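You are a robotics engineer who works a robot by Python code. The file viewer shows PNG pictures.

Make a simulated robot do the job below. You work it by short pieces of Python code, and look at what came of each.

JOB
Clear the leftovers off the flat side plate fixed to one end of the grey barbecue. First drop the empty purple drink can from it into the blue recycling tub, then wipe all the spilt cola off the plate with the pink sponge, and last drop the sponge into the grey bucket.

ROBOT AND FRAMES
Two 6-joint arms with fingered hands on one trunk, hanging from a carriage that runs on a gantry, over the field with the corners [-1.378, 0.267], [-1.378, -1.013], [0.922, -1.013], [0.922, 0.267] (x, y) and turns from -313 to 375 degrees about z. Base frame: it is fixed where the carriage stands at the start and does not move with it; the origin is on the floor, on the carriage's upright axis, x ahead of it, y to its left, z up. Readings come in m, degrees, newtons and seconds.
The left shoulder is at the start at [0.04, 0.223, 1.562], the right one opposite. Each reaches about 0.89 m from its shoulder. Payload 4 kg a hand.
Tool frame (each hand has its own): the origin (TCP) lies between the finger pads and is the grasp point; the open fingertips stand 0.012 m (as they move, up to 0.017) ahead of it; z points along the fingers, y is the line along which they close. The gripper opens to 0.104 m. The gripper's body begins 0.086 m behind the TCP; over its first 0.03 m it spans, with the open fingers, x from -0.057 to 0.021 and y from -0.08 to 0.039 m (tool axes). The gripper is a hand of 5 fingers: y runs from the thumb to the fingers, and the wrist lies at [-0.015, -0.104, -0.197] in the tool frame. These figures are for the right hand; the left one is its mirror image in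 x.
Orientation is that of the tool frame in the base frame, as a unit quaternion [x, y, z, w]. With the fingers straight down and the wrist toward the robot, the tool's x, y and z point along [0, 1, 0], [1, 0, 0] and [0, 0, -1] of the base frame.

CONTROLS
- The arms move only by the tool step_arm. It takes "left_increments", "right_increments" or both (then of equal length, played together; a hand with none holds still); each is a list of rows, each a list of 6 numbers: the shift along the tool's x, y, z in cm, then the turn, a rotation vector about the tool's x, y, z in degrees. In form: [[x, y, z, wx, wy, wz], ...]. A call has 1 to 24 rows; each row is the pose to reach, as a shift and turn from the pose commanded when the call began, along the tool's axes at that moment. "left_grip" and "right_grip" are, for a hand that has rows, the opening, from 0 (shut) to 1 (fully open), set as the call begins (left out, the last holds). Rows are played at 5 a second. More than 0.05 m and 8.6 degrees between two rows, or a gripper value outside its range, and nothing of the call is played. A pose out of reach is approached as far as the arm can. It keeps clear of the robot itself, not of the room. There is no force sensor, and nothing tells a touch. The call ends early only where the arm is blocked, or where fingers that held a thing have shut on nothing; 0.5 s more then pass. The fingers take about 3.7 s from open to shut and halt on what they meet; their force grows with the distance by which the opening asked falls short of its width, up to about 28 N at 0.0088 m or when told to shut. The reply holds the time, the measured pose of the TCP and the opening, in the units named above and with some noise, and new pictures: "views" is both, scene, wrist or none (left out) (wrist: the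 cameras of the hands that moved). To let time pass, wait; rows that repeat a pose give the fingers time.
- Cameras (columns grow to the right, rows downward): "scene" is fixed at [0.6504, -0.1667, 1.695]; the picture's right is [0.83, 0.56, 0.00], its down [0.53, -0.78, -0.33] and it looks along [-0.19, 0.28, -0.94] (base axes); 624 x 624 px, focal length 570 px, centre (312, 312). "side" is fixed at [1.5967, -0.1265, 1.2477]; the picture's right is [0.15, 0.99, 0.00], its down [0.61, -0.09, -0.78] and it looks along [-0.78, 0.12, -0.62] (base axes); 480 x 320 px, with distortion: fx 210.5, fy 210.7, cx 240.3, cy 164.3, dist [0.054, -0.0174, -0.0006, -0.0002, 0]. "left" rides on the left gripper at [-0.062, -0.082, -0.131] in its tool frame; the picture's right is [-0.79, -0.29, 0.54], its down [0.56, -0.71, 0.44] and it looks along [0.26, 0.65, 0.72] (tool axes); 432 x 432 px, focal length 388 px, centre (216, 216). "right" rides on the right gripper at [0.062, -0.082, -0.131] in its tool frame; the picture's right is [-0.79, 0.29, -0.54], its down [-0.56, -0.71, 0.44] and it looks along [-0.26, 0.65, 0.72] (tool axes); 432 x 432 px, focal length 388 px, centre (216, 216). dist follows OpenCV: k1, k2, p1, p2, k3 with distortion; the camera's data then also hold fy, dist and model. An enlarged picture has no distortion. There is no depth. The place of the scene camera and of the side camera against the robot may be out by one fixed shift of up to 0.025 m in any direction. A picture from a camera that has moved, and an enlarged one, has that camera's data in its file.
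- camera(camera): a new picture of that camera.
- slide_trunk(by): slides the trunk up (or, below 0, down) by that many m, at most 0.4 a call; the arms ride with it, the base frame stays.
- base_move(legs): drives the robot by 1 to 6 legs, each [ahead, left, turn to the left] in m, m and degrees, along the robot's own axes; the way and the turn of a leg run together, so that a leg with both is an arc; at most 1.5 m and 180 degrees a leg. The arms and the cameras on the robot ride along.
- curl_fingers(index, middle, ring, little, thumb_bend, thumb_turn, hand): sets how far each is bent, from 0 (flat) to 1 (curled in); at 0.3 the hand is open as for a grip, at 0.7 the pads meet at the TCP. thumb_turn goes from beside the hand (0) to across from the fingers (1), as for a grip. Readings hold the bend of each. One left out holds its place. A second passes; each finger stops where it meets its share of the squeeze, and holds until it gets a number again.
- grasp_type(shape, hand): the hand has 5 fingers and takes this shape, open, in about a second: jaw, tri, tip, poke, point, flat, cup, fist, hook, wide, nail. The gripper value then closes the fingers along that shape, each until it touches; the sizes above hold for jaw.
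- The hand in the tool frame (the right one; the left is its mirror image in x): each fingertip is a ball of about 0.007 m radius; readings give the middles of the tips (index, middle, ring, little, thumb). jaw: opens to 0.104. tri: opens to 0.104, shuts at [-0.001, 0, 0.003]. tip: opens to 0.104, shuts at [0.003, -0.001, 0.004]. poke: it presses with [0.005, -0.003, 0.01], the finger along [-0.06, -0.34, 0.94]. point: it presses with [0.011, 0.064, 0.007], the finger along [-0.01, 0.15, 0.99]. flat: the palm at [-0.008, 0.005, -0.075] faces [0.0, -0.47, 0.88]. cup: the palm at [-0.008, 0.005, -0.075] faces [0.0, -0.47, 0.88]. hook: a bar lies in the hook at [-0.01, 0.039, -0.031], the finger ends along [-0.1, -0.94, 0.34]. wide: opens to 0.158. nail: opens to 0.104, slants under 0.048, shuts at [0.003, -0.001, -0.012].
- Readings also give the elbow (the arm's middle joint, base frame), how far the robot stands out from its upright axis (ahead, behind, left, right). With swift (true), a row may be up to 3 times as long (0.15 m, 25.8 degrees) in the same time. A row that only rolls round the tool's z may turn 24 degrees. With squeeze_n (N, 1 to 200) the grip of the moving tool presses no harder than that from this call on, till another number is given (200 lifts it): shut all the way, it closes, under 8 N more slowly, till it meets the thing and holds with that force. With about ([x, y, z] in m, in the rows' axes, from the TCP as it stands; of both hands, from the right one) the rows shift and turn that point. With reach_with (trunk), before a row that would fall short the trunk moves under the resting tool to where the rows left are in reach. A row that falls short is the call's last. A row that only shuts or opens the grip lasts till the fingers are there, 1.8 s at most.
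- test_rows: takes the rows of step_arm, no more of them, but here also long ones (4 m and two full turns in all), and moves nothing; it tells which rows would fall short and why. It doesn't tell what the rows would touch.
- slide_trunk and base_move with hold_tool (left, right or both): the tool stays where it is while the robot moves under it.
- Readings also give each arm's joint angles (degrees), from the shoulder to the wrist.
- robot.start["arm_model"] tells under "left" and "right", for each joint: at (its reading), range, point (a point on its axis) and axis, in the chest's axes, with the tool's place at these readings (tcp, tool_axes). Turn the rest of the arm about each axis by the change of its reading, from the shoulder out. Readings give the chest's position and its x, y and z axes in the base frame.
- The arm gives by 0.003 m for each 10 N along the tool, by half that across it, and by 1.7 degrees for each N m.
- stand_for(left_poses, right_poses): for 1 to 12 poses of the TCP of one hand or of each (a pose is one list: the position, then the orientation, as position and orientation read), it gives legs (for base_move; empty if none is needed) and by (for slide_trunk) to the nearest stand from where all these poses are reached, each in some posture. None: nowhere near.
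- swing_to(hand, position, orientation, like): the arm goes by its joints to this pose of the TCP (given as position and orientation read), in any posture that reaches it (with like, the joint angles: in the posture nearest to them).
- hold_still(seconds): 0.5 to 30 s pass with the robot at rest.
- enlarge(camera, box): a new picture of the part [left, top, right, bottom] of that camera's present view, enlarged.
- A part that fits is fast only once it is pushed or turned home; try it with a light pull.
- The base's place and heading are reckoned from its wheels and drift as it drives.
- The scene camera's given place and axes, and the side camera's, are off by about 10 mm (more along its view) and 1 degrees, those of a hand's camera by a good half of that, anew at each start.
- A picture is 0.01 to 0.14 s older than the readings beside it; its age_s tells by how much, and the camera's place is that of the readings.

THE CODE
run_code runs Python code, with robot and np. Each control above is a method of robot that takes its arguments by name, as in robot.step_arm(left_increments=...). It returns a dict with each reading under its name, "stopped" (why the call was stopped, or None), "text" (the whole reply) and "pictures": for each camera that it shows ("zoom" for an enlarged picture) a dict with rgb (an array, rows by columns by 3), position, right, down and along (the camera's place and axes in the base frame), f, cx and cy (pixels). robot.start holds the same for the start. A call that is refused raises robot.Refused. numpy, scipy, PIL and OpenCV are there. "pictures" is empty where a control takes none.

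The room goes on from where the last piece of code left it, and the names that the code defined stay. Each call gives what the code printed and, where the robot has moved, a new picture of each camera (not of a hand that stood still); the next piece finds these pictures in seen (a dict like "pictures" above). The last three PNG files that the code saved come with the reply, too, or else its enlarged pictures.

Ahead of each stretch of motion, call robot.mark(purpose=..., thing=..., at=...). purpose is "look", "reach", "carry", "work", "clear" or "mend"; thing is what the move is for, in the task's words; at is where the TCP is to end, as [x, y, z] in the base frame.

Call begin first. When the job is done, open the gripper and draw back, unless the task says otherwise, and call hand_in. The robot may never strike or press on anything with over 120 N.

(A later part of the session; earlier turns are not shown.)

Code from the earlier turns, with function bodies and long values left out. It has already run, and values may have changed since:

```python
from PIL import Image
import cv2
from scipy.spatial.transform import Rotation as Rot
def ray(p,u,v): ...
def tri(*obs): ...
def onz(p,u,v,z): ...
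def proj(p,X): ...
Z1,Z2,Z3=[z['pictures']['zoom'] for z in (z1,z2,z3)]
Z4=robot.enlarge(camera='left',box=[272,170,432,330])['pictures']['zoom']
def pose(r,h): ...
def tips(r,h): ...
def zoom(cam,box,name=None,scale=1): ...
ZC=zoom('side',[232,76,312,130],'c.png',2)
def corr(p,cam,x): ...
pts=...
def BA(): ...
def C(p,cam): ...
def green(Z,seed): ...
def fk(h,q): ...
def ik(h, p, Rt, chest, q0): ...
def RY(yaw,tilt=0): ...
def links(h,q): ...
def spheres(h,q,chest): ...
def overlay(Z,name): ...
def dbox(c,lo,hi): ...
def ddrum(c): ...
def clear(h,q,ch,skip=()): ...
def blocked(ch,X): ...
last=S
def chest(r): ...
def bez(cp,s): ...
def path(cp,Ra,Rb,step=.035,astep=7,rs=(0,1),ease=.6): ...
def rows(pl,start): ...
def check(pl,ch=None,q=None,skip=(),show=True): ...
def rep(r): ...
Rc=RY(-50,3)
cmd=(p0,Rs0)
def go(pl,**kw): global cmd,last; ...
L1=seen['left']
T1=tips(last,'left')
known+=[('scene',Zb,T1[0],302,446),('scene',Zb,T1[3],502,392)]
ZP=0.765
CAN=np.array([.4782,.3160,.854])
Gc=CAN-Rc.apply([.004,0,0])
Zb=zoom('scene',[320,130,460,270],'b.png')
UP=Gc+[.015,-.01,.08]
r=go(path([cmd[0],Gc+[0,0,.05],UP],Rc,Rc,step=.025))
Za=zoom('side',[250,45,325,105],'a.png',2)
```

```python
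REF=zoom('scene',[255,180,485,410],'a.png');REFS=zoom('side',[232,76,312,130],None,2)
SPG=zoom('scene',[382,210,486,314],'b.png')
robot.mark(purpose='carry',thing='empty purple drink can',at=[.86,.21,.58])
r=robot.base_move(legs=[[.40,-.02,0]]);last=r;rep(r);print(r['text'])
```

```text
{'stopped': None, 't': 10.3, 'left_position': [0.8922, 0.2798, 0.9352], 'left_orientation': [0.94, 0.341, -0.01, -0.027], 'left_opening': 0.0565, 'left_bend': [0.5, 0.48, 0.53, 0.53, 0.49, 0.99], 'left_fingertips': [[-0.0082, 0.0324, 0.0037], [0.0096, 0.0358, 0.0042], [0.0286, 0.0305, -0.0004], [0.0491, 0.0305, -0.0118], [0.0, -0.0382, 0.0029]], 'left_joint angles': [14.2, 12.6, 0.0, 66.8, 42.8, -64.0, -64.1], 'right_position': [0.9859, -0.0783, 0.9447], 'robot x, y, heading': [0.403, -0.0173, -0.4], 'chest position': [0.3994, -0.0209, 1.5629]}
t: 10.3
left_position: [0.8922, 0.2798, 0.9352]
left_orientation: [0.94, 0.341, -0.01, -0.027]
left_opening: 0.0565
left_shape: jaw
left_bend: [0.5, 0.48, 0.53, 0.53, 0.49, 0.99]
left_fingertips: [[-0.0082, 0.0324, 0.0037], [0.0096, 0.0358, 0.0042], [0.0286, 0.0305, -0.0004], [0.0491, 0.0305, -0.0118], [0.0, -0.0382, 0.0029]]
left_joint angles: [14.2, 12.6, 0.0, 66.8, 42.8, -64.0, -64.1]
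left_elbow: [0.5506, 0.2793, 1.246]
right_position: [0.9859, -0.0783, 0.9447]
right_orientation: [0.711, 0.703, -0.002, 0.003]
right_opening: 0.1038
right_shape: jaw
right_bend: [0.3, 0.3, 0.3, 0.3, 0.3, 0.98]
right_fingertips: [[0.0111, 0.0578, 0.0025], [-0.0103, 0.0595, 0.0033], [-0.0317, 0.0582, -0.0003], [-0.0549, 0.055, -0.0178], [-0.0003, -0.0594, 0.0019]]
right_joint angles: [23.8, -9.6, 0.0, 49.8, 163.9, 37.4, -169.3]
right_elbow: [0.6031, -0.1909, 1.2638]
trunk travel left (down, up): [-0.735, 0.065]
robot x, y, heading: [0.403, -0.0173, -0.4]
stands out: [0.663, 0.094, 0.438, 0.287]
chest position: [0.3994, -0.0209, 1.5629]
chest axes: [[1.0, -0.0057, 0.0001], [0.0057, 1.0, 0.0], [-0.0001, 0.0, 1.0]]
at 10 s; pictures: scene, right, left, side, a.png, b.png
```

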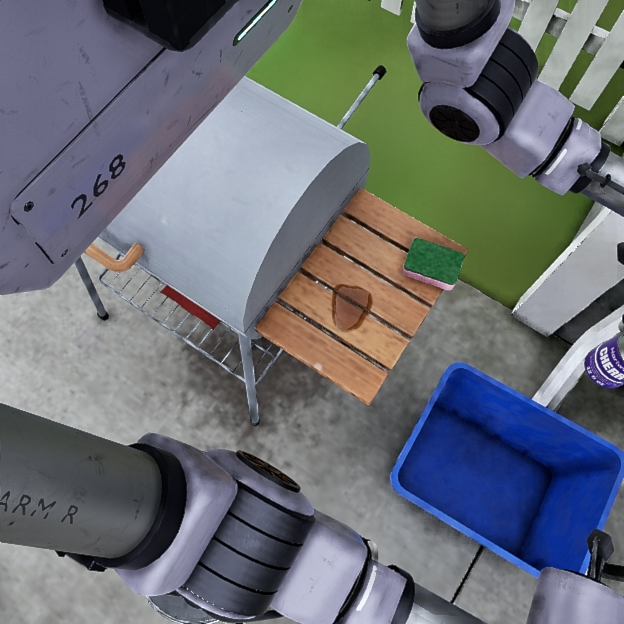

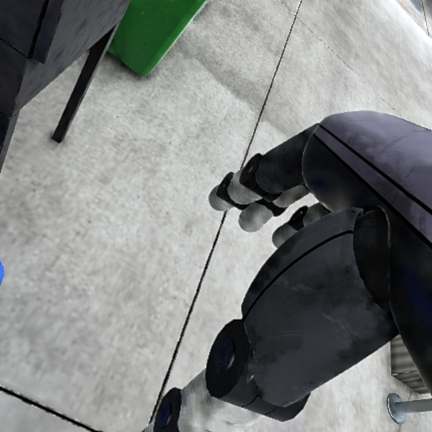

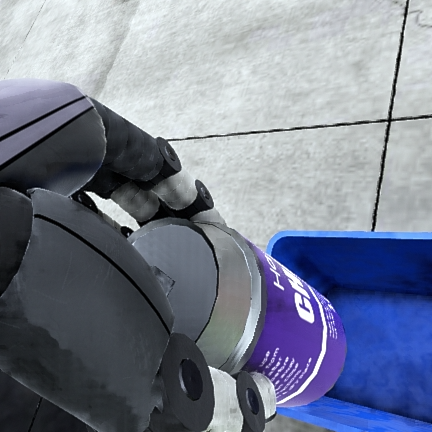

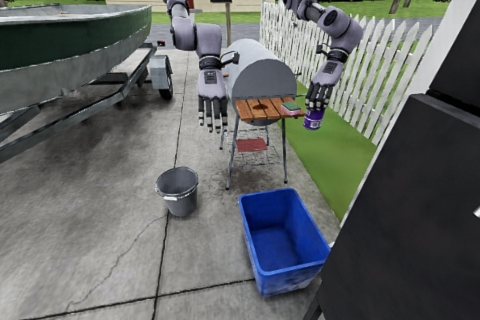

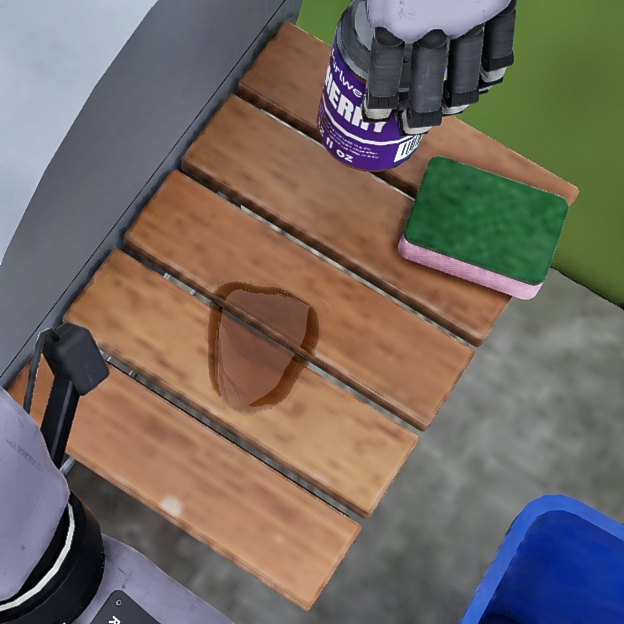

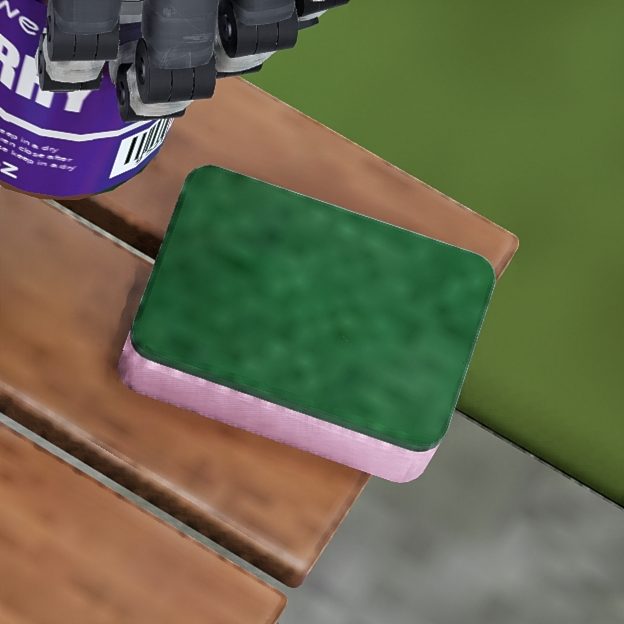

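```python
REF=zoom('scene',[245,175,485,415],'a.png')
ch=chest(last);ch[2]-=.25
print(clear('left',last['left_joint angles'],ch),clear('right',last['right_joint angles'],ch))
p,R=pose(last,'left');REL=np.array([.875,.21,.58])
check(path([p-[0,0,.25],REL+[0,0,.05],REL],R,R,step=.03),ch=ch)
robot.mark(purpose='carry',thing='empty purple drink can',at=[float(v) for v in REL])
assert clear('left',last['left_joint angles'],ch)[0]>.04
r=robot.slide_trunk(by=-.25);last=r;rep(r);cmd=pose(r,'left')
pl=path([cmd[0],REL+[0,0,.05],REL],cmd[1],cmd[1],step=.03)
t=robot.test_rows(left_increments=rows(pl,cmd))['text'];print(t)
if r['stopped'] is None and t.startswith('every row'): r=go(pl)
```

```text
(np.float64(0.109), 'upper', 'drum') (np.float64(0.23), 'fore', 'plate')
[0.8895 0.2687 0.6761] [ 14.  11.   0.  65.  42. -63. -65.] 0.0 0.109 upper drum
[0.8853 0.2518 0.6605] [ 14.   9.   0.  63.  40. -60. -66.] 0.0 0.102 fore plate
[0.8808 0.2336 0.6399] [ 15.   7.   0.  59.  39. -57. -67.] 0.0 0.093 fore plate
[0.8772 0.219  0.6166] [ 17.   5.   0.  51.  39. -52. -71.] 0.0 0.087 fore plate
[0.8754 0.2115 0.5945] [ 21.   4.   0.  41.  42. -47. -76.] 0.0 0.088 fore plate
[0.875 0.21  0.58 ] [ 26.   4.   0.  30.  47. -42. -83.] 0.0 0.096 fore plate
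{'stopped': None, 't': 13.8, 'left_position': [0.8931, 0.2785, 0.6862], 'left_orientation': [0.94, 0.341, -0.01, -0.027], 'left_opening': 0.0565, 'left_bend': [0.5, 0.48, 0.52, 0.53, 0.48, 1.0], 'left_fingertips': [[-0.0088, 0.0338, 0.0045], [0.0096, 0.0358, 0.0042], [0.0285, 0.0296, 0.0007], [0.0491, 0.0305, -0.0118], [0.0, -0.0382, 0.0029]], 'left_joint angles': [14.2, 12.6, 0.0, 66.9, 42.7, -64.0, -64.1], 'right_position': [0.9864, -0.08, 0.6969], 'robot x, y, heading': [0.4035, -0.0173, -0.4], 'chest position': [0.4014, -0.0204, 1.312]}
every row is in reach
left fingertips at the last pose, as now bent (base frame): [[0.887, 0.179, 0.574], [0.904, 0.189, 0.573], [0.914, 0.206, 0.578], [0.93, 0.218, 0.59], [0.849, 0.24, 0.578]]
{'stopped': None, 't': 15.4, 'left_position': [0.873, 0.2092, 0.5799], 'left_orientation': [0.94, 0.341, -0.01, -0.026], 'left_opening': 0.0582, 'left_bend': [0.5, 0.48, 0.52, 0.53, 0.47, 0.99], 'left_fingertips': [[-0.0088, 0.0338, 0.0045], [0.0096, 0.0358, 0.0042], [0.0285, 0.0296, 0.0007], [0.0491, 0.0305, -0.0118], [0.0, -0.0382, 0.0029]], 'left_joint angles': [24.8, 4.4, 0.0, 31.3, 46.4, -43.1, -82.1], 'right_position': [0.9861, -0.0789, 0.6967], 'robot x, y, heading': [0.4035, -0.0173, -0.4], 'chest position': [0.4014, -0.0203, 1.312]}
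err [-0.002  -0.0008 -0.0001] [-0.1076 -0.039   0.0011]
at 15 s; pictures: scene, right, left, side, a.png
```

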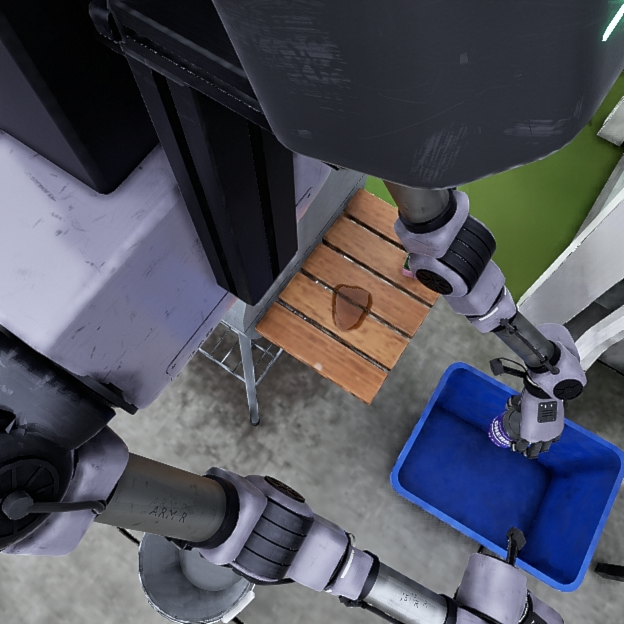

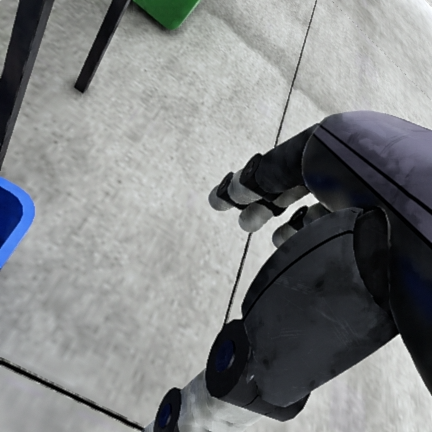

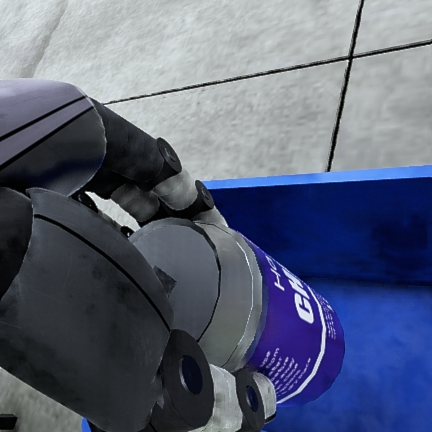

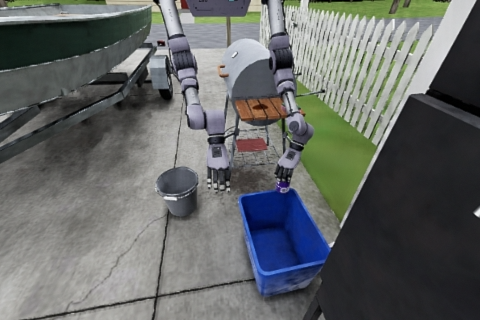

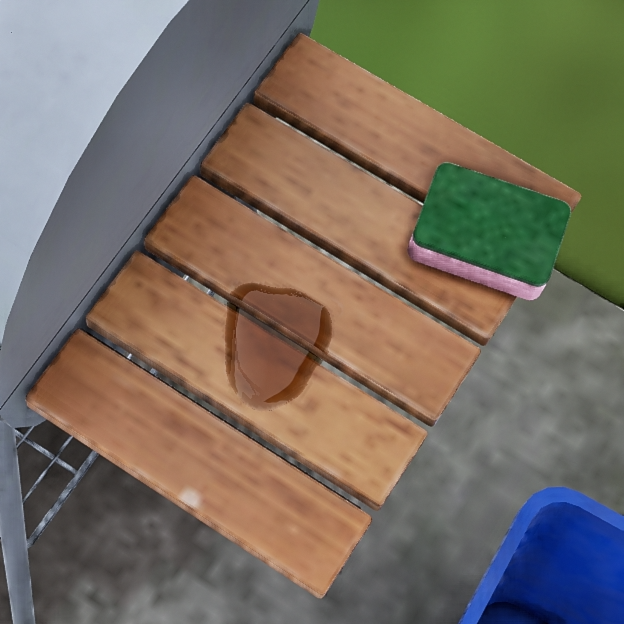

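```python
robot.mark(purpose='clear',thing='empty purple drink can',at=[float(v) for v in REL])
r=go([cmd],left_grip=.92)
zoom('scene',[374,350,624,600],'a.png')
for Z,cam,seed in((Z3,'scene',(410,420)),(SPG,'scene',(310,300)),(Z4,'left',(300,200)),(ZC,'side',(700,350))):
  for z in(.792,.795):
    Zc=C(Z,cam);c=green(Zc,seed);W=np.array([onz(Zc,u+.5,v+.5,z) for u,v in c])[:,:2]
    print(cam,z,np.round(np.hstack(cv2.minAreaRect((W*1000).astype(np.float32))),1))
```

```text
{'stopped': None, 't': 17.0, 'left_position': [0.873, 0.2092, 0.5802], 'left_orientation': [0.94, 0.34, -0.01, -0.026], 'left_opening': 0.0954, 'left_bend': [0.32, 0.33, 0.33, 0.35, 0.34, 0.98], 'left_fingertips': [[-0.0109, 0.0548, 0.0038], [0.0103, 0.0549, 0.0036], [0.0303, 0.0551, 0.0007], [0.0545, 0.0506, -0.016], [0.0002, -0.0551, 0.0028]], 'left_joint angles': [24.7, 4.4, 0.0, 31.5, 46.2, -43.2, -81.9], 'right_position': [0.9857, -0.079, 0.6965], 'robot x, y, heading': [0.4035, -0.0173, -0.4], 'chest position': [0.4012, -0.0204, 1.312]}
err [-0.002  -0.0008  0.0002] [-0.1065 -0.036   0.1088]
scene 0.792 [581.7 321.3  94.8  66.8  13. ]
scene 0.795 [581.9 319.7  94.5  66.6  13. ]
scene 0.792 [581.7 321.3  95.1  66.9  13. ]
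scene 0.795 [581.9 319.7  94.8  66.7  13. ]
left 0.792 [583.7 320.4  96.2  64.6  13. ]
left 0.795 [582.3 320.6  95.3  64.   13. ]
side 0.792 [578.7 322.9 104.3  71.6  13.2]
side 0.795 [585.4 320.  103.6  71.2  13.2]
at 17 s; pictures: scene, left, side, a.png
```

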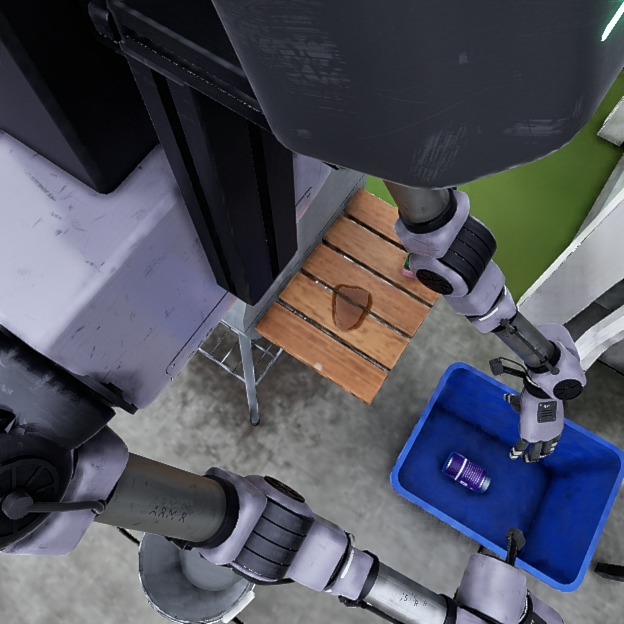

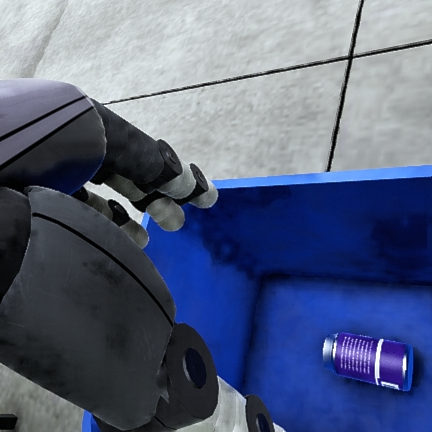

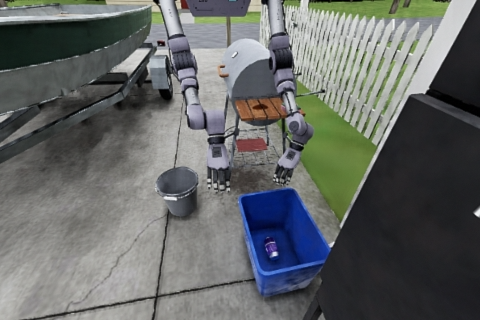

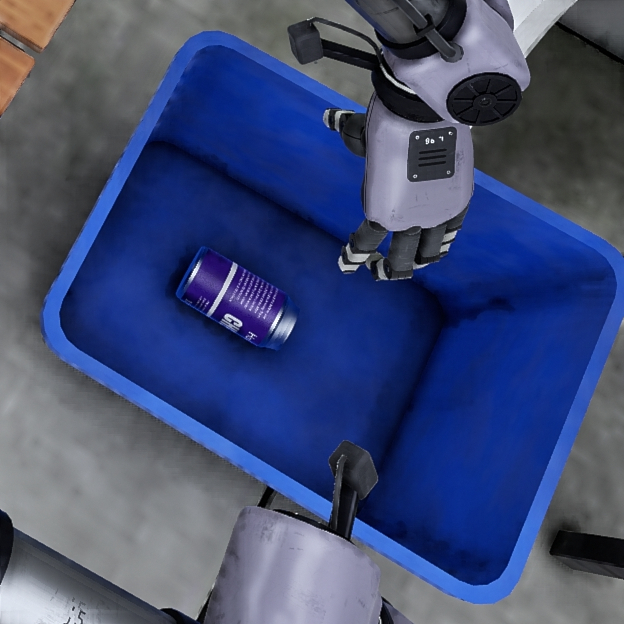

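```python
Rsp=RY(-77,0);SP=np.array([.582,.3203,.784]);Gs=SP-Rsp.apply([.003,0,0])
ch=chest(last);ch[2]+=.20
p=cmd[0]+[0,0,.2]
mk=lambda c:path([c[0],[.78,.25,.865],Gs+[.02,-.005,.11],Gs+[0,0,.05]],c[1],Rsp,step=.04,rs=(0,.85))
q=check(mk((p,cmd[1])),ch=ch)
print('wipe');check([(Gs,Rsp),(np.array([.494,.27,.784]),RY(-90)),(np.array([.494,.18,.784]),RY(-90)),(np.array([.494,.09,.784]),RY(-90)),(np.array([.494,.09,.85]),RY(-90))],ch=ch,q=q,skip=('plate',))
robot.mark(purpose='reach',thing='pink sponge',at=[float(v) for v in Gs])
r=robot.slide_trunk(by=.20);last=r;rep(r);cmd=pose(r,'left')
pl=mk(cmd)
t=robot.test_rows(left_increments=rows(pl,cmd))['text'];print(t)
if r['stopped'] is None and t.startswith('every row'): r=go(pl)
Za=zoom('side',[255,72,325,124],'a.png',2);Zb=zoom('scene',[375,190,495,310],'b.png')
```

```text
[0.8636 0.2147 0.7896] [ 18.   5.   0.  44.  43. -48. -77.] 0.0 0.165 cam plate
[0.8461 0.2219 0.8025] [ 12.   6.   0.  55.  42. -53. -75.] 0.0 0.164 cam plate
[0.8231 0.231  0.8168] [  7.   8.   0.  65.  43. -58. -74.] 0.0 0.155 thumb plate
[0.7954 0.2418 0.8309] [  1.  10.   0.  74.  45. -61. -73.] 0.0 0.135 thumb plate
[0.7642 0.2537 0.8438] [ -5.  13.   0.  82.  48. -64. -74.] 0.0 0.116 thumb plate
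[0.7307 0.2662 0.8543] [-11.  17.   0.  89.  51. -65. -75.] 0.0 0.1 thumb plate
[0.6965 0.2788 0.8618] [-16.  20.   0.  93.  56. -65. -77.] 0.0 0.089 thumb plate
[0.663  0.2909 0.8655] [-21.  24.   0.  97.  60. -64. -80.] 0.0 0.084 thumb plate
[0.632  0.302  0.8647] [-25.  27.   0.  98.  65. -63. -84.] 0.0 0.082 thumb plate
[0.6056 0.3111 0.8586] [-28.  29.   0.  97.  68. -62. -89.] 0.0 0.076 thumb plate
[0.5871 0.3172 0.847 ] [-29.  30.   0.  95.  70. -61. -94.] 0.0 0.064 thumb plate
[0.5791 0.3196 0.834 ] [-29.  29.   0.  92.  71. -60. -97.] 0.0 0.051 thumb plate
wipe
[0.5791 0.3196 0.784 ] [ -21.   24.    0.   77.   70.  -60. -106.] 0.0 0.095 cam drum
[0.494 0.27  0.784] [ -31.   19.    0.   86.   62.  -63. -114.] 0.0 0.027 cam drum
[0.494 0.18  0.784] [ -32.    5.    0.   90.   47.  -65. -110.] 0.0 0.027 cam drum
[0.494 0.09  0.784] [ -32.   -8.    0.   90.   34.  -64. -111.] 0.0 0.027 cam drum
[0.494 0.09  0.85 ] [ -39.  -11.    0.  106.   29.  -74. -106.] 0.0 0.03 cam drum
{'stopped': None, 't': 20.3, 'left_position': [0.8727, 0.2109, 0.7787], 'left_orientation': [0.94, 0.34, -0.01, -0.026], 'left_opening': 0.0955, 'left_bend': [0.32, 0.33, 0.33, 0.35, 0.34, 0.98], 'left_fingertips': [[-0.0109, 0.0548, 0.0038], [0.0103, 0.0549, 0.0036], [0.0303, 0.0551, 0.0007], [0.0545, 0.0506, -0.016], [0.0002, -0.0551, 0.0028]], 'left_joint angles': [24.7, 4.4, 0.0, 31.5, 46.3, -43.2, -82.0], 'right_position': [0.9855, -0.0788, 0.8953], 'robot x, y, heading': [0.4034, -0.0173, -0.4], 'chest position': [0.3996, -0.0204, 1.5123]}
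every row is in reach
left fingertips at the last pose, as now bent (base frame): [[0.581, 0.263, 0.831], [0.601, 0.268, 0.831], [0.622, 0.273, 0.834], [0.643, 0.283, 0.851], [0.566, 0.374, 0.832]]
{'stopped': None, 't': 23.2, 'left_position': [0.5818, 0.3195, 0.8342], 'left_orientation': [0.993, 0.115, -0.001, 0.001], 'left_opening': 0.0955, 'left_bend': [0.32, 0.33, 0.33, 0.35, 0.34, 0.98], 'left_fingertips': [[-0.0109, 0.0548, 0.0038], [0.0103, 0.0549, 0.0036], [0.0303, 0.0551, 0.0007], [0.0545, 0.0506, -0.016], [0.0002, -0.0551, 0.0028]], 'left_joint angles': [-28.1, 28.8, 0.0, 91.5, 70.5, -60.6, -96.2], 'right_position': [0.9855, -0.0786, 0.8956], 'robot x, y, heading': [0.4035, -0.0173, -0.4], 'chest position': [0.3997, -0.0204, 1.5123]}
err [ 0.0027 -0.0001  0.0002] [-0.1009 -0.1269 -0.2121]
at 23 s; pictures: scene, right, left, side, a.png, b.png
```

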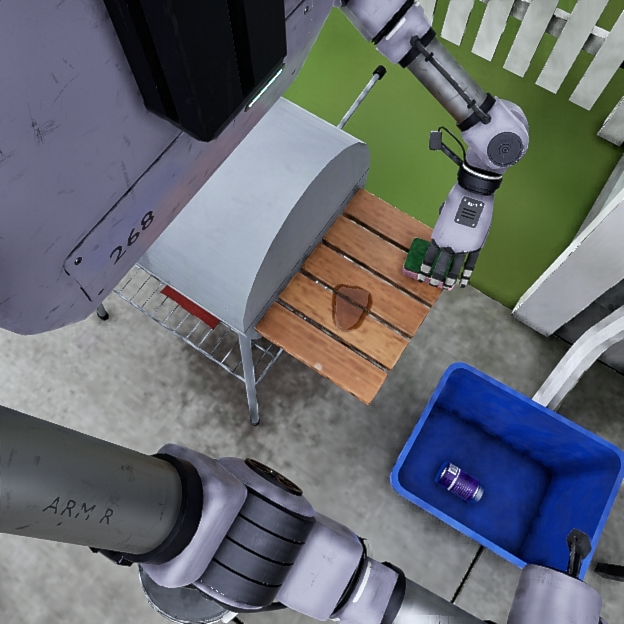

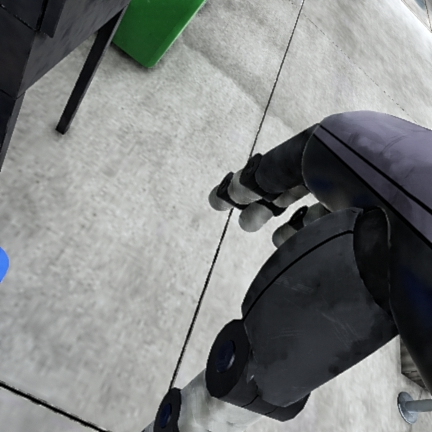

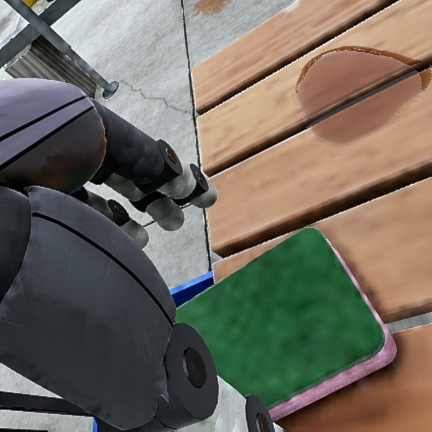

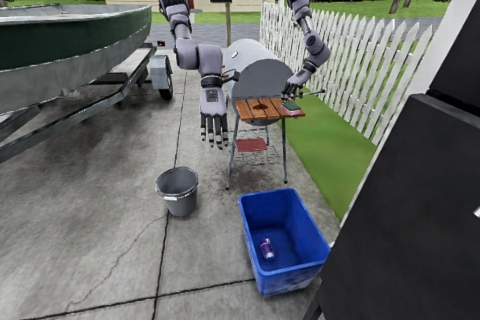

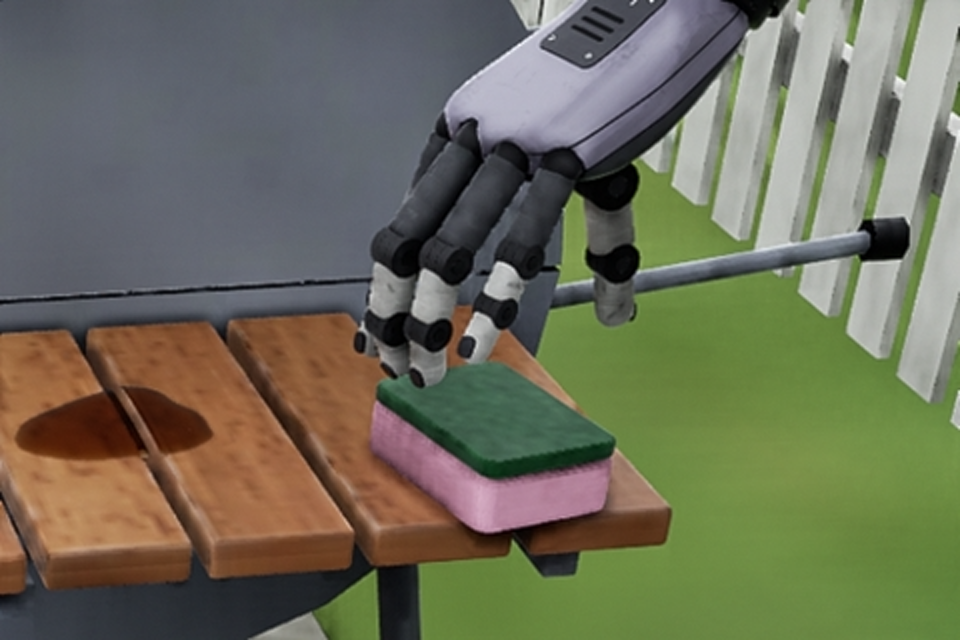

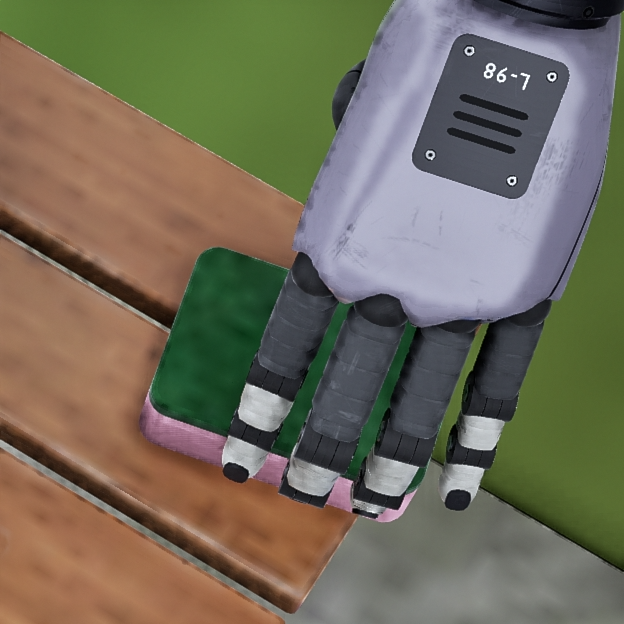

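```python
T2=tips(last,'left');ca,cb=C(Za,'side'),C(Zb,'scene');L2=C(seen['left'],'left')
print(T2)
print('index',tri((ca,371,339),(cb,243,458)),'little',tri((ca,476,346),(cb,459,489)))
for t in T2:print(proj(ca,t),proj(cb,t))
print('near',proj(L2,[.62,.0503,ZP]),'s4',proj(L2,[.6199,.261,ZP]),onz(L2,194,67,ZP),onz(L2,214,263,ZP))
c=green(L2,(290,320));W=np.array([onz(L2,u+.5,v+.5,.795) for u,v in c]);p,R=pose(last,'left');Wt=R.inv().apply(W-p);print(Wt.min(0),Wt.max(0))
im=cv2.resize(L2['rgb'],None,fx=2,fy=2,interpolation=cv2.INTER_CUBIC)
for z in(.795,.765):
    cs=[np.array([.582,.3203,z])+Rot.from_euler('z',13,degrees=True).apply([a*.0475,b*.0325,0]) for a,b in((1,1),(1,-1),(-1,-1),(-1,1))]
    cv2.polylines(im,[np.array([proj(L2,c)*2 for c in cs]).round().astype(np.int32)],True,(255,255,0),1)
Image.fromarray(im).save('a.png')
```

```text
[[0.5837 0.2637 0.8305]
 [0.6044 0.2684 0.8307]
 [0.6239 0.2728 0.8335]
 [0.6465 0.2827 0.8502]
 [0.5694 0.3732 0.8313]]
index (array([0.5828, 0.2617, 0.8318]), [0.0002, 0.0002]) little (array([0.6451, 0.2812, 0.852 ]), [0.0003, 0.0003])
[376.6542 342.0372] [247.3224 456.7522]
[403.6596 360.453 ] [311.1723 478.6607]
[430.576  371.8442] [373.5748 496.4181]
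[479.6765 351.8206] [464.7076 488.7816]
[616.8883 311.6563] [378.1153 181.2343]
near [191.1789  66.7525] s4 [212.9748 261.9779] [0.617  0.0534 0.765 ] [0.6192 0.262  0.765 ]
[-0.0458 -0.0344  0.0391] [0.0439 0.0307 0.0393]
at 23 s; pictures: a.png
```

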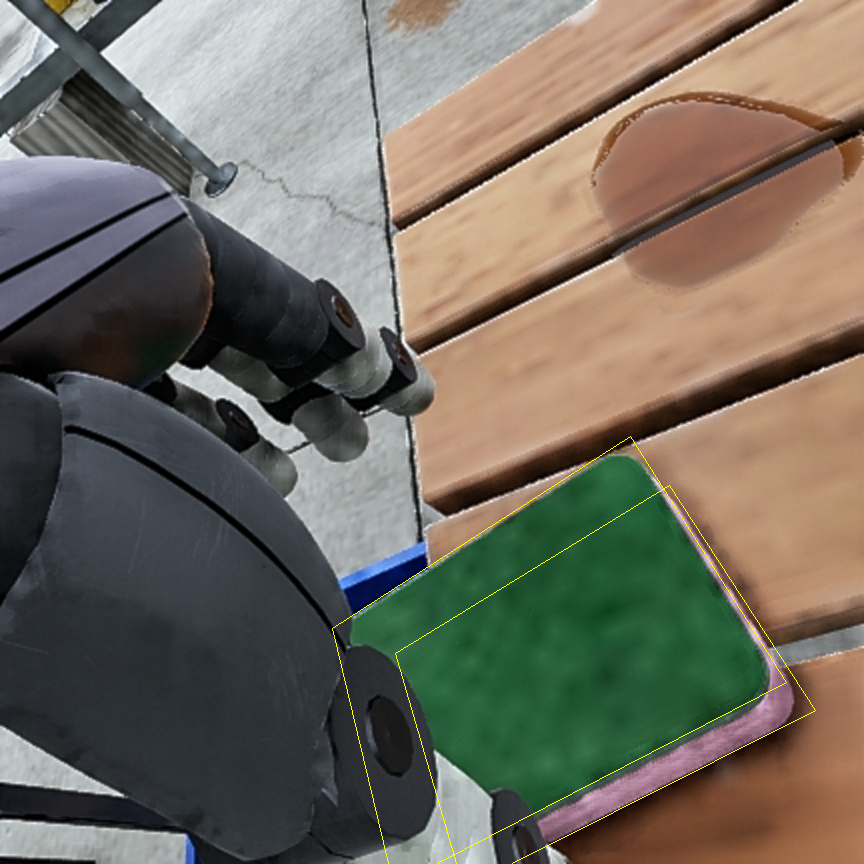

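```python
Gs=np.array([.5785,.3212,.783])
robot.mark(purpose='reach',thing='pink sponge',at=[float(v) for v in Gs])
r=go(path([cmd[0],Gs+[0,0,.025],Gs],Rsp,Rsp,step=.017),left_grip=.85)
if r['stopped'] is None and np.linalg.norm(pose(r,'left')[0]-Gs)<.0045:
    r=go([cmd],left_grip=0,squeeze_n=14)
Za=zoom('side',[255,80,325,132],'a.png',2);Zb=zoom('scene',[375,200,495,320],'b.png')
```

```text
{'stopped': None, 't': 24.4, 'left_position': [0.5786, 0.3218, 0.7827], 'left_orientation': [0.993, 0.115, -0.002, 0.001], 'left_opening': 0.0898, 'left_bend': [0.34, 0.36, 0.36, 0.39, 0.37, 0.98], 'left_fingertips': [[-0.0102, 0.0506, 0.0055], [0.0104, 0.0514, 0.0035], [0.0299, 0.0519, 0.0008], [0.0529, 0.0457, -0.0144], [0.0001, -0.0517, 0.0027]], 'left_joint angles': [-20.8, 24.2, 0.0, 76.1, 70.8, -60.3, -106.7], 'right_position': [0.9853, -0.0785, 0.8955], 'robot x, y, heading': [0.4035, -0.0173, -0.4], 'chest position': [0.3997, -0.0204, 1.5123]}
err [ 0.0001  0.0006 -0.0003] [-0.0879 -0.2408 -0.2121]
{'stopped': None, 't': 28.9, 'left_position': [0.5786, 0.3217, 0.7831], 'left_orientation': [0.993, 0.115, -0.002, 0.001], 'left_opening': 0.042, 'left_bend': [0.44, 0.67, 0.58, 0.59, 0.53, 0.99], 'left_fingertips': [[-0.0084, 0.04, 0.0061], [0.0102, 0.009, 0.0063], [0.0286, 0.022, 0.0], [0.0479, 0.0238, -0.0118], [-0.0017, -0.0312, 0.003]], 'left_joint angles': [-20.9, 24.2, 0.0, 76.4, 70.7, -60.3, -106.5], 'right_position': [0.9854, -0.0785, 0.8955], 'robot x, y, heading': [0.4035, -0.0173, -0.4], 'chest position': [0.3997, -0.0204, 1.5123]}
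err [0.0001 0.0005 0.0001] [-0.0879 -0.2408 -0.2121]
at 29 s; pictures: scene, left, side, a.png, b.png
```

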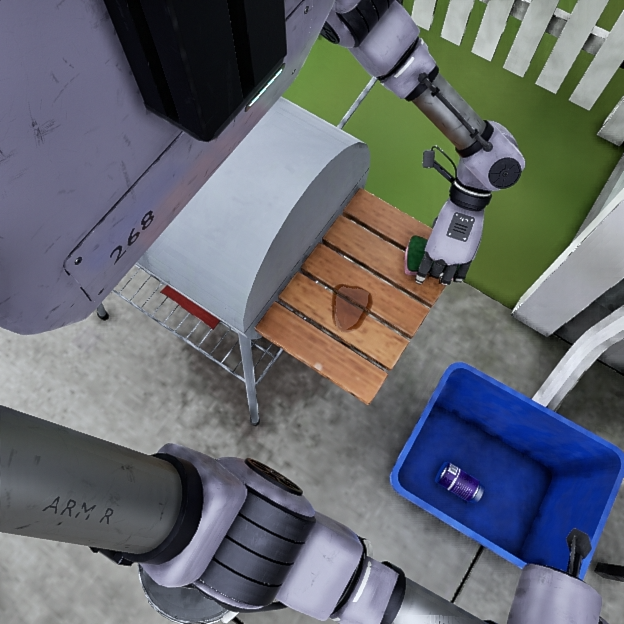

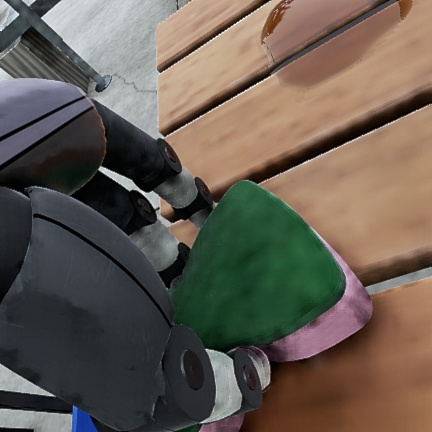

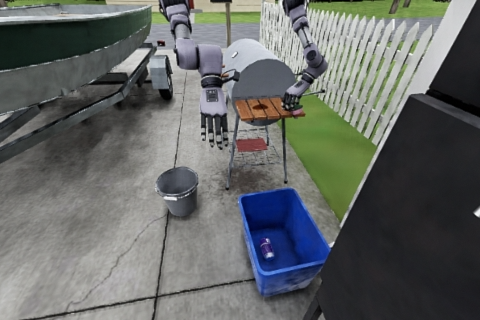

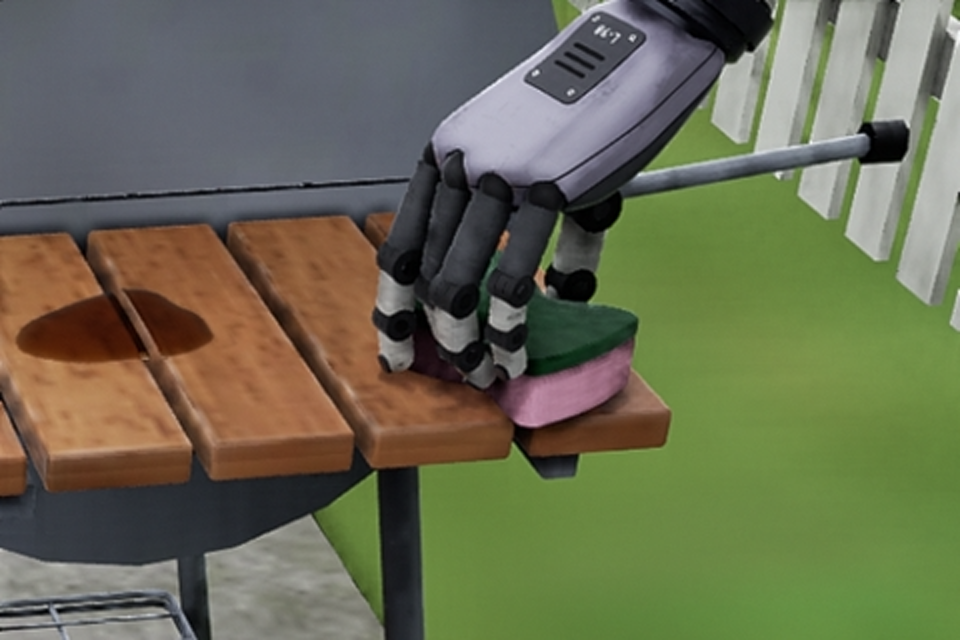

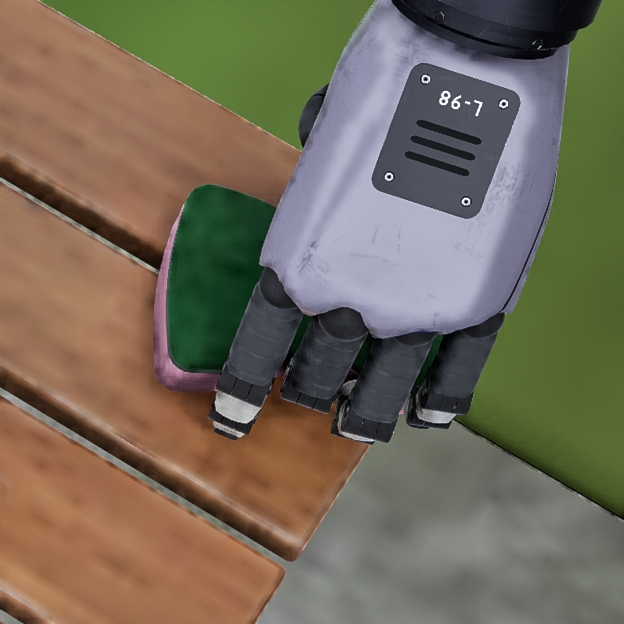

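```python
Za=zoom('side',[275,95,314,121],'a.png',2);Zl=zoom('left',[110,150,392,432],'b.png',2)
print(tips(last,'left'))
print(last['text'])
```

```text
[[0.5795 0.2808 0.7771]
 [0.5906 0.3153 0.7768]
 [0.6115 0.3068 0.783 ]
 [0.6307 0.3095 0.7947]
 [0.5698 0.3517 0.7801]]
t: 28.9
left_position: [0.5786, 0.3217, 0.7831]
left_orientation: [0.993, 0.115, -0.002, 0.001]
left_opening: 0.042
left_shape: jaw
left_bend: [0.44, 0.67, 0.58, 0.59, 0.53, 0.99]
left_fingertips: [[-0.0084, 0.04, 0.0061], [0.0102, 0.009, 0.0063], [0.0286, 0.022, 0.0], [0.0479, 0.0238, -0.0118], [-0.0017, -0.0312, 0.003]]
left_joint angles: [-20.9, 24.2, 0.0, 76.4, 70.7, -60.3, -106.5]
left_elbow: [0.3565, 0.3429, 1.2055]
right_position: [0.9854, -0.0785, 0.8955]
right_orientation: [0.71, 0.704, -0.002, 0.001]
right_opening: 0.1038
right_shape: jaw
right_bend: [0.3, 0.3, 0.3, 0.3, 0.3, 0.98]
right_fingertips: [[0.0111, 0.0578, 0.0025], [-0.0103, 0.0595, 0.0033], [-0.0317, 0.0582, -0.0003], [-0.0549, 0.055, -0.0178], [-0.0003, -0.0594, 0.0019]]
right_joint angles: [23.9, -9.6, 0.0, 49.7, 163.9, 37.4, -169.3]
right_elbow: [0.599, -0.1861, 1.2144]
left joints allow a turn about the tool's z of: [90.0, -70.0]
trunk travel left (down, up): [-0.685, 0.115]
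robot x, y, heading: [0.4035, -0.0173, -0.4]
stands out: [0.663, 0.116, 0.507, 0.287]
chest position: [0.3997, -0.0204, 1.5123]
chest axes: [[1.0, -0.0057, 0.0], [0.0057, 1.0, 0.0001], [0.0, -0.0001, 1.0]]
at 29 s; pictures: a.png, b.png
```

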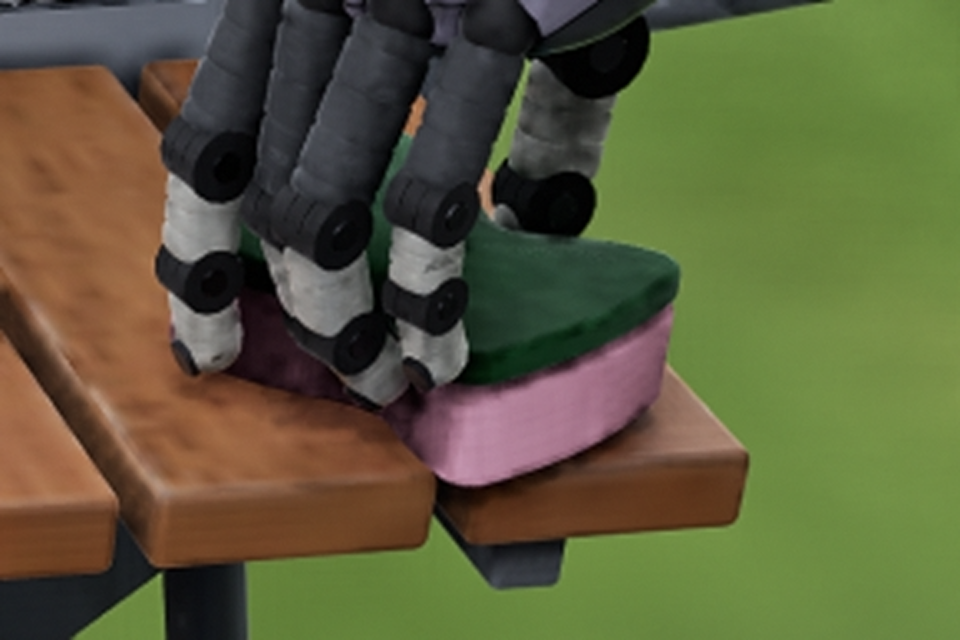

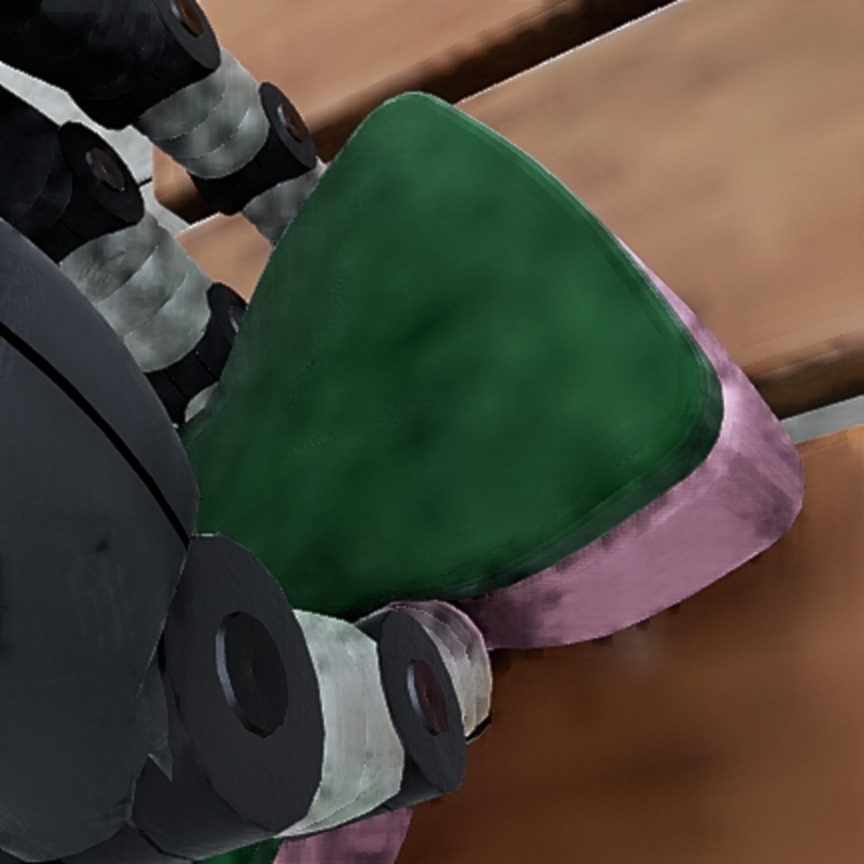

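```python
ca,cb,cl=C(Za,'side'),C(Zb,'scene'),C(Zl,'left');p,R=pose(last,'left');OFF=np.array([.001,.0017,-.001])
T=lambda X:R.inv().apply(X+OFF-p)
for n,t in(('top -x finger side',tri((cb,172,366),(cl,412,92))),('top -x thumb side',tri((cb,198,187),(cl,715,415)))):print(n,t,T(t[0]))
for n,X in(('bot -x finger',onz(cb,163,386,ZP)),('bot -x thumb',onz(cl,800,500,ZP)),('bot +x finger',onz(ca,455,486,ZP)),('bot +x thumb',onz(ca,662,398,ZP)),('top +x thumb',onz(ca,680,266,.795)),('top +x finger',onz(ca,475,355,.795))):print(n,X,T(X))
cR=C(REF,'scene')
pud=np.array([onz(cR,u,v,ZP) for u,v in[(234,287),(250,282),(295,289),(325,307),(332,332),(316,368),(294,398),(260,409),(237,398),(225,365),(225,320)]]);print(pud,pud.min(0),pud.max(0))
```

```text
top -x finger side (array([0.5532, 0.2804, 0.7918]), [0.0003, 0.0003]) [-0.0328  0.033  -0.0076]
top -x thumb side (array([0.5268, 0.339 , 0.7992]), [0.0, 0.0]) [-0.0451 -0.0301 -0.0149]
bot -x finger [0.5515 0.2848 0.765 ] [-0.0334  0.0283  0.0193]
bot -x thumb [0.5271 0.3379 0.765 ] [-0.045  -0.029   0.0192]
bot +x finger [0.626  0.3223 0.765 ] [0.0477 0.0088 0.0189]
bot +x thumb [0.5917 0.3819 0.765 ] [ 0.0279 -0.057   0.0189]
top +x thumb [0.5914 0.3802 0.795 ] [ 0.0271 -0.0555 -0.0111]
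top +x finger [0.6276 0.3211 0.795 ] [ 0.0489  0.0104 -0.0111]
[[0.4577 0.1952 0.765 ]
 [0.4648 0.2044 0.765 ]
 [0.493  0.2173 0.765 ]
 [0.517  0.2176 0.765 ]
 [0.5306 0.2048 0.765 ]
 [0.5355 0.1769 0.765 ]
 [0.5347 0.1508 0.765 ]
 [0.5201 0.1317 0.765 ]
 [0.5033 0.1296 0.765 ]
 [0.4839 0.1445 0.765 ]
 [0.466  0.1716 0.765 ]] [0.4577 0.1296 0.765 ] [0.5355 0.2176 0.765 ]
at 29 s; pictures: none, as the robot has not moved
```

```python
Rw=RY(-100,0);SC=np.array([.001,-.012,0])
def at(x,y,z,R=Rw): return np.array([x+.001,y+.0017,z])-R.apply(SC)
W0=at(.489,.263,.7815)
pl=path([cmd[0],cmd[0]+[0,0,.04],W0+[0,0,.04],W0],Rsp,Rw,step=.02,rs=(.15,.85))
q=check(pl,skip=('plate',));check([(at(.489,y,.781),Rw) for y in(.22,.18,.12)],q=q,skip=('plate',))
robot.mark(purpose='carry',thing='pink sponge',at=[float(v) for v in W0])
r=go(pl)
Za=zoom('side',[240,80,306,124],'a.png',2);Zb=zoom('scene',[300,200,450,350],'b.png')
```

```text
[0.5772 0.3202 0.7908] [ -22.   25.    0.   79.   71.  -60. -105.] 0.0 0.094 cam drum
[0.5712 0.3157 0.8001] [ -25.   25.    0.   83.   70.  -60. -104.] 0.0 0.09 cam drum
[0.5605 0.3078 0.8071] [ -27.   25.    0.   86.   68.  -62. -104.] 0.0 0.085 cam drum
[0.5471 0.2978 0.8111] [ -28.   24.    0.   89.   66.  -64. -106.] 0.0 0.077 cam drum
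[0.5325 0.287  0.8122] [ -30.   23.    0.   90.   64.  -66. -107.] 0.0 0.067 cam drum
[0.518  0.2762 0.8106] [ -31.   21.    0.   91.   61.  -67. -110.] 0.0 0.057 cam drum
[0.5047 0.2663 0.8061] [ -31.   19.    0.   91.   59.  -69. -113.] 0.0 0.048 cam drum
[0.4941 0.2584 0.7987] [ -31.   17.    0.   90.   56.  -70. -116.] 0.0 0.042 cam drum
[0.4882 0.254  0.7893] [ -31.   16.    0.   88.   55.  -70. -118.] 0.0 0.037 cam drum
[0.4869 0.2531 0.7815] [ -30.   15.    0.   85.   55.  -69. -120.] 0.0 0.036 cam drum
[0.4869 0.2101 0.781 ] [ -30.    9.    0.   87.   48.  -70. -118.] 0.0 0.036 cam drum
[0.4869 0.1701 0.781 ] [ -30.    3.    0.   88.   42.  -70. -117.] 0.0 0.036 cam drum
[0.4869 0.1101 0.781 ] [ -30.   -6.    0.   88.   33.  -70. -117.] 0.0 0.036 cam drum
{'stopped': None, 't': 31.6, 'left_position': [0.4873, 0.252, 0.7841], 'left_orientation': [0.996, -0.086, 0.001, 0.001], 'left_opening': 0.023, 'left_bend': [0.53, 0.66, 0.67, 0.69, 0.57, 0.99], 'left_fingertips': [[-0.0084, 0.0308, 0.0032], [0.0097, 0.0077, 0.0071], [0.0269, 0.011, 0.001], [0.045, 0.009, -0.0119], [-0.0032, -0.0238, 0.0029]], 'left_joint angles': [-30.0, 15.1, 0.0, 86.3, 55.0, -69.6, -119.3], 'right_position': [0.9852, -0.0785, 0.8954], 'robot x, y, heading': [0.4035, -0.0173, -0.4], 'chest position': [0.3996, -0.0204, 1.5124]}
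err [ 0.0004 -0.0011  0.0026] [-0.1042  0.1242 -0.13  ]
at 32 s; pictures: scene, left, side, a.png, b.png
```

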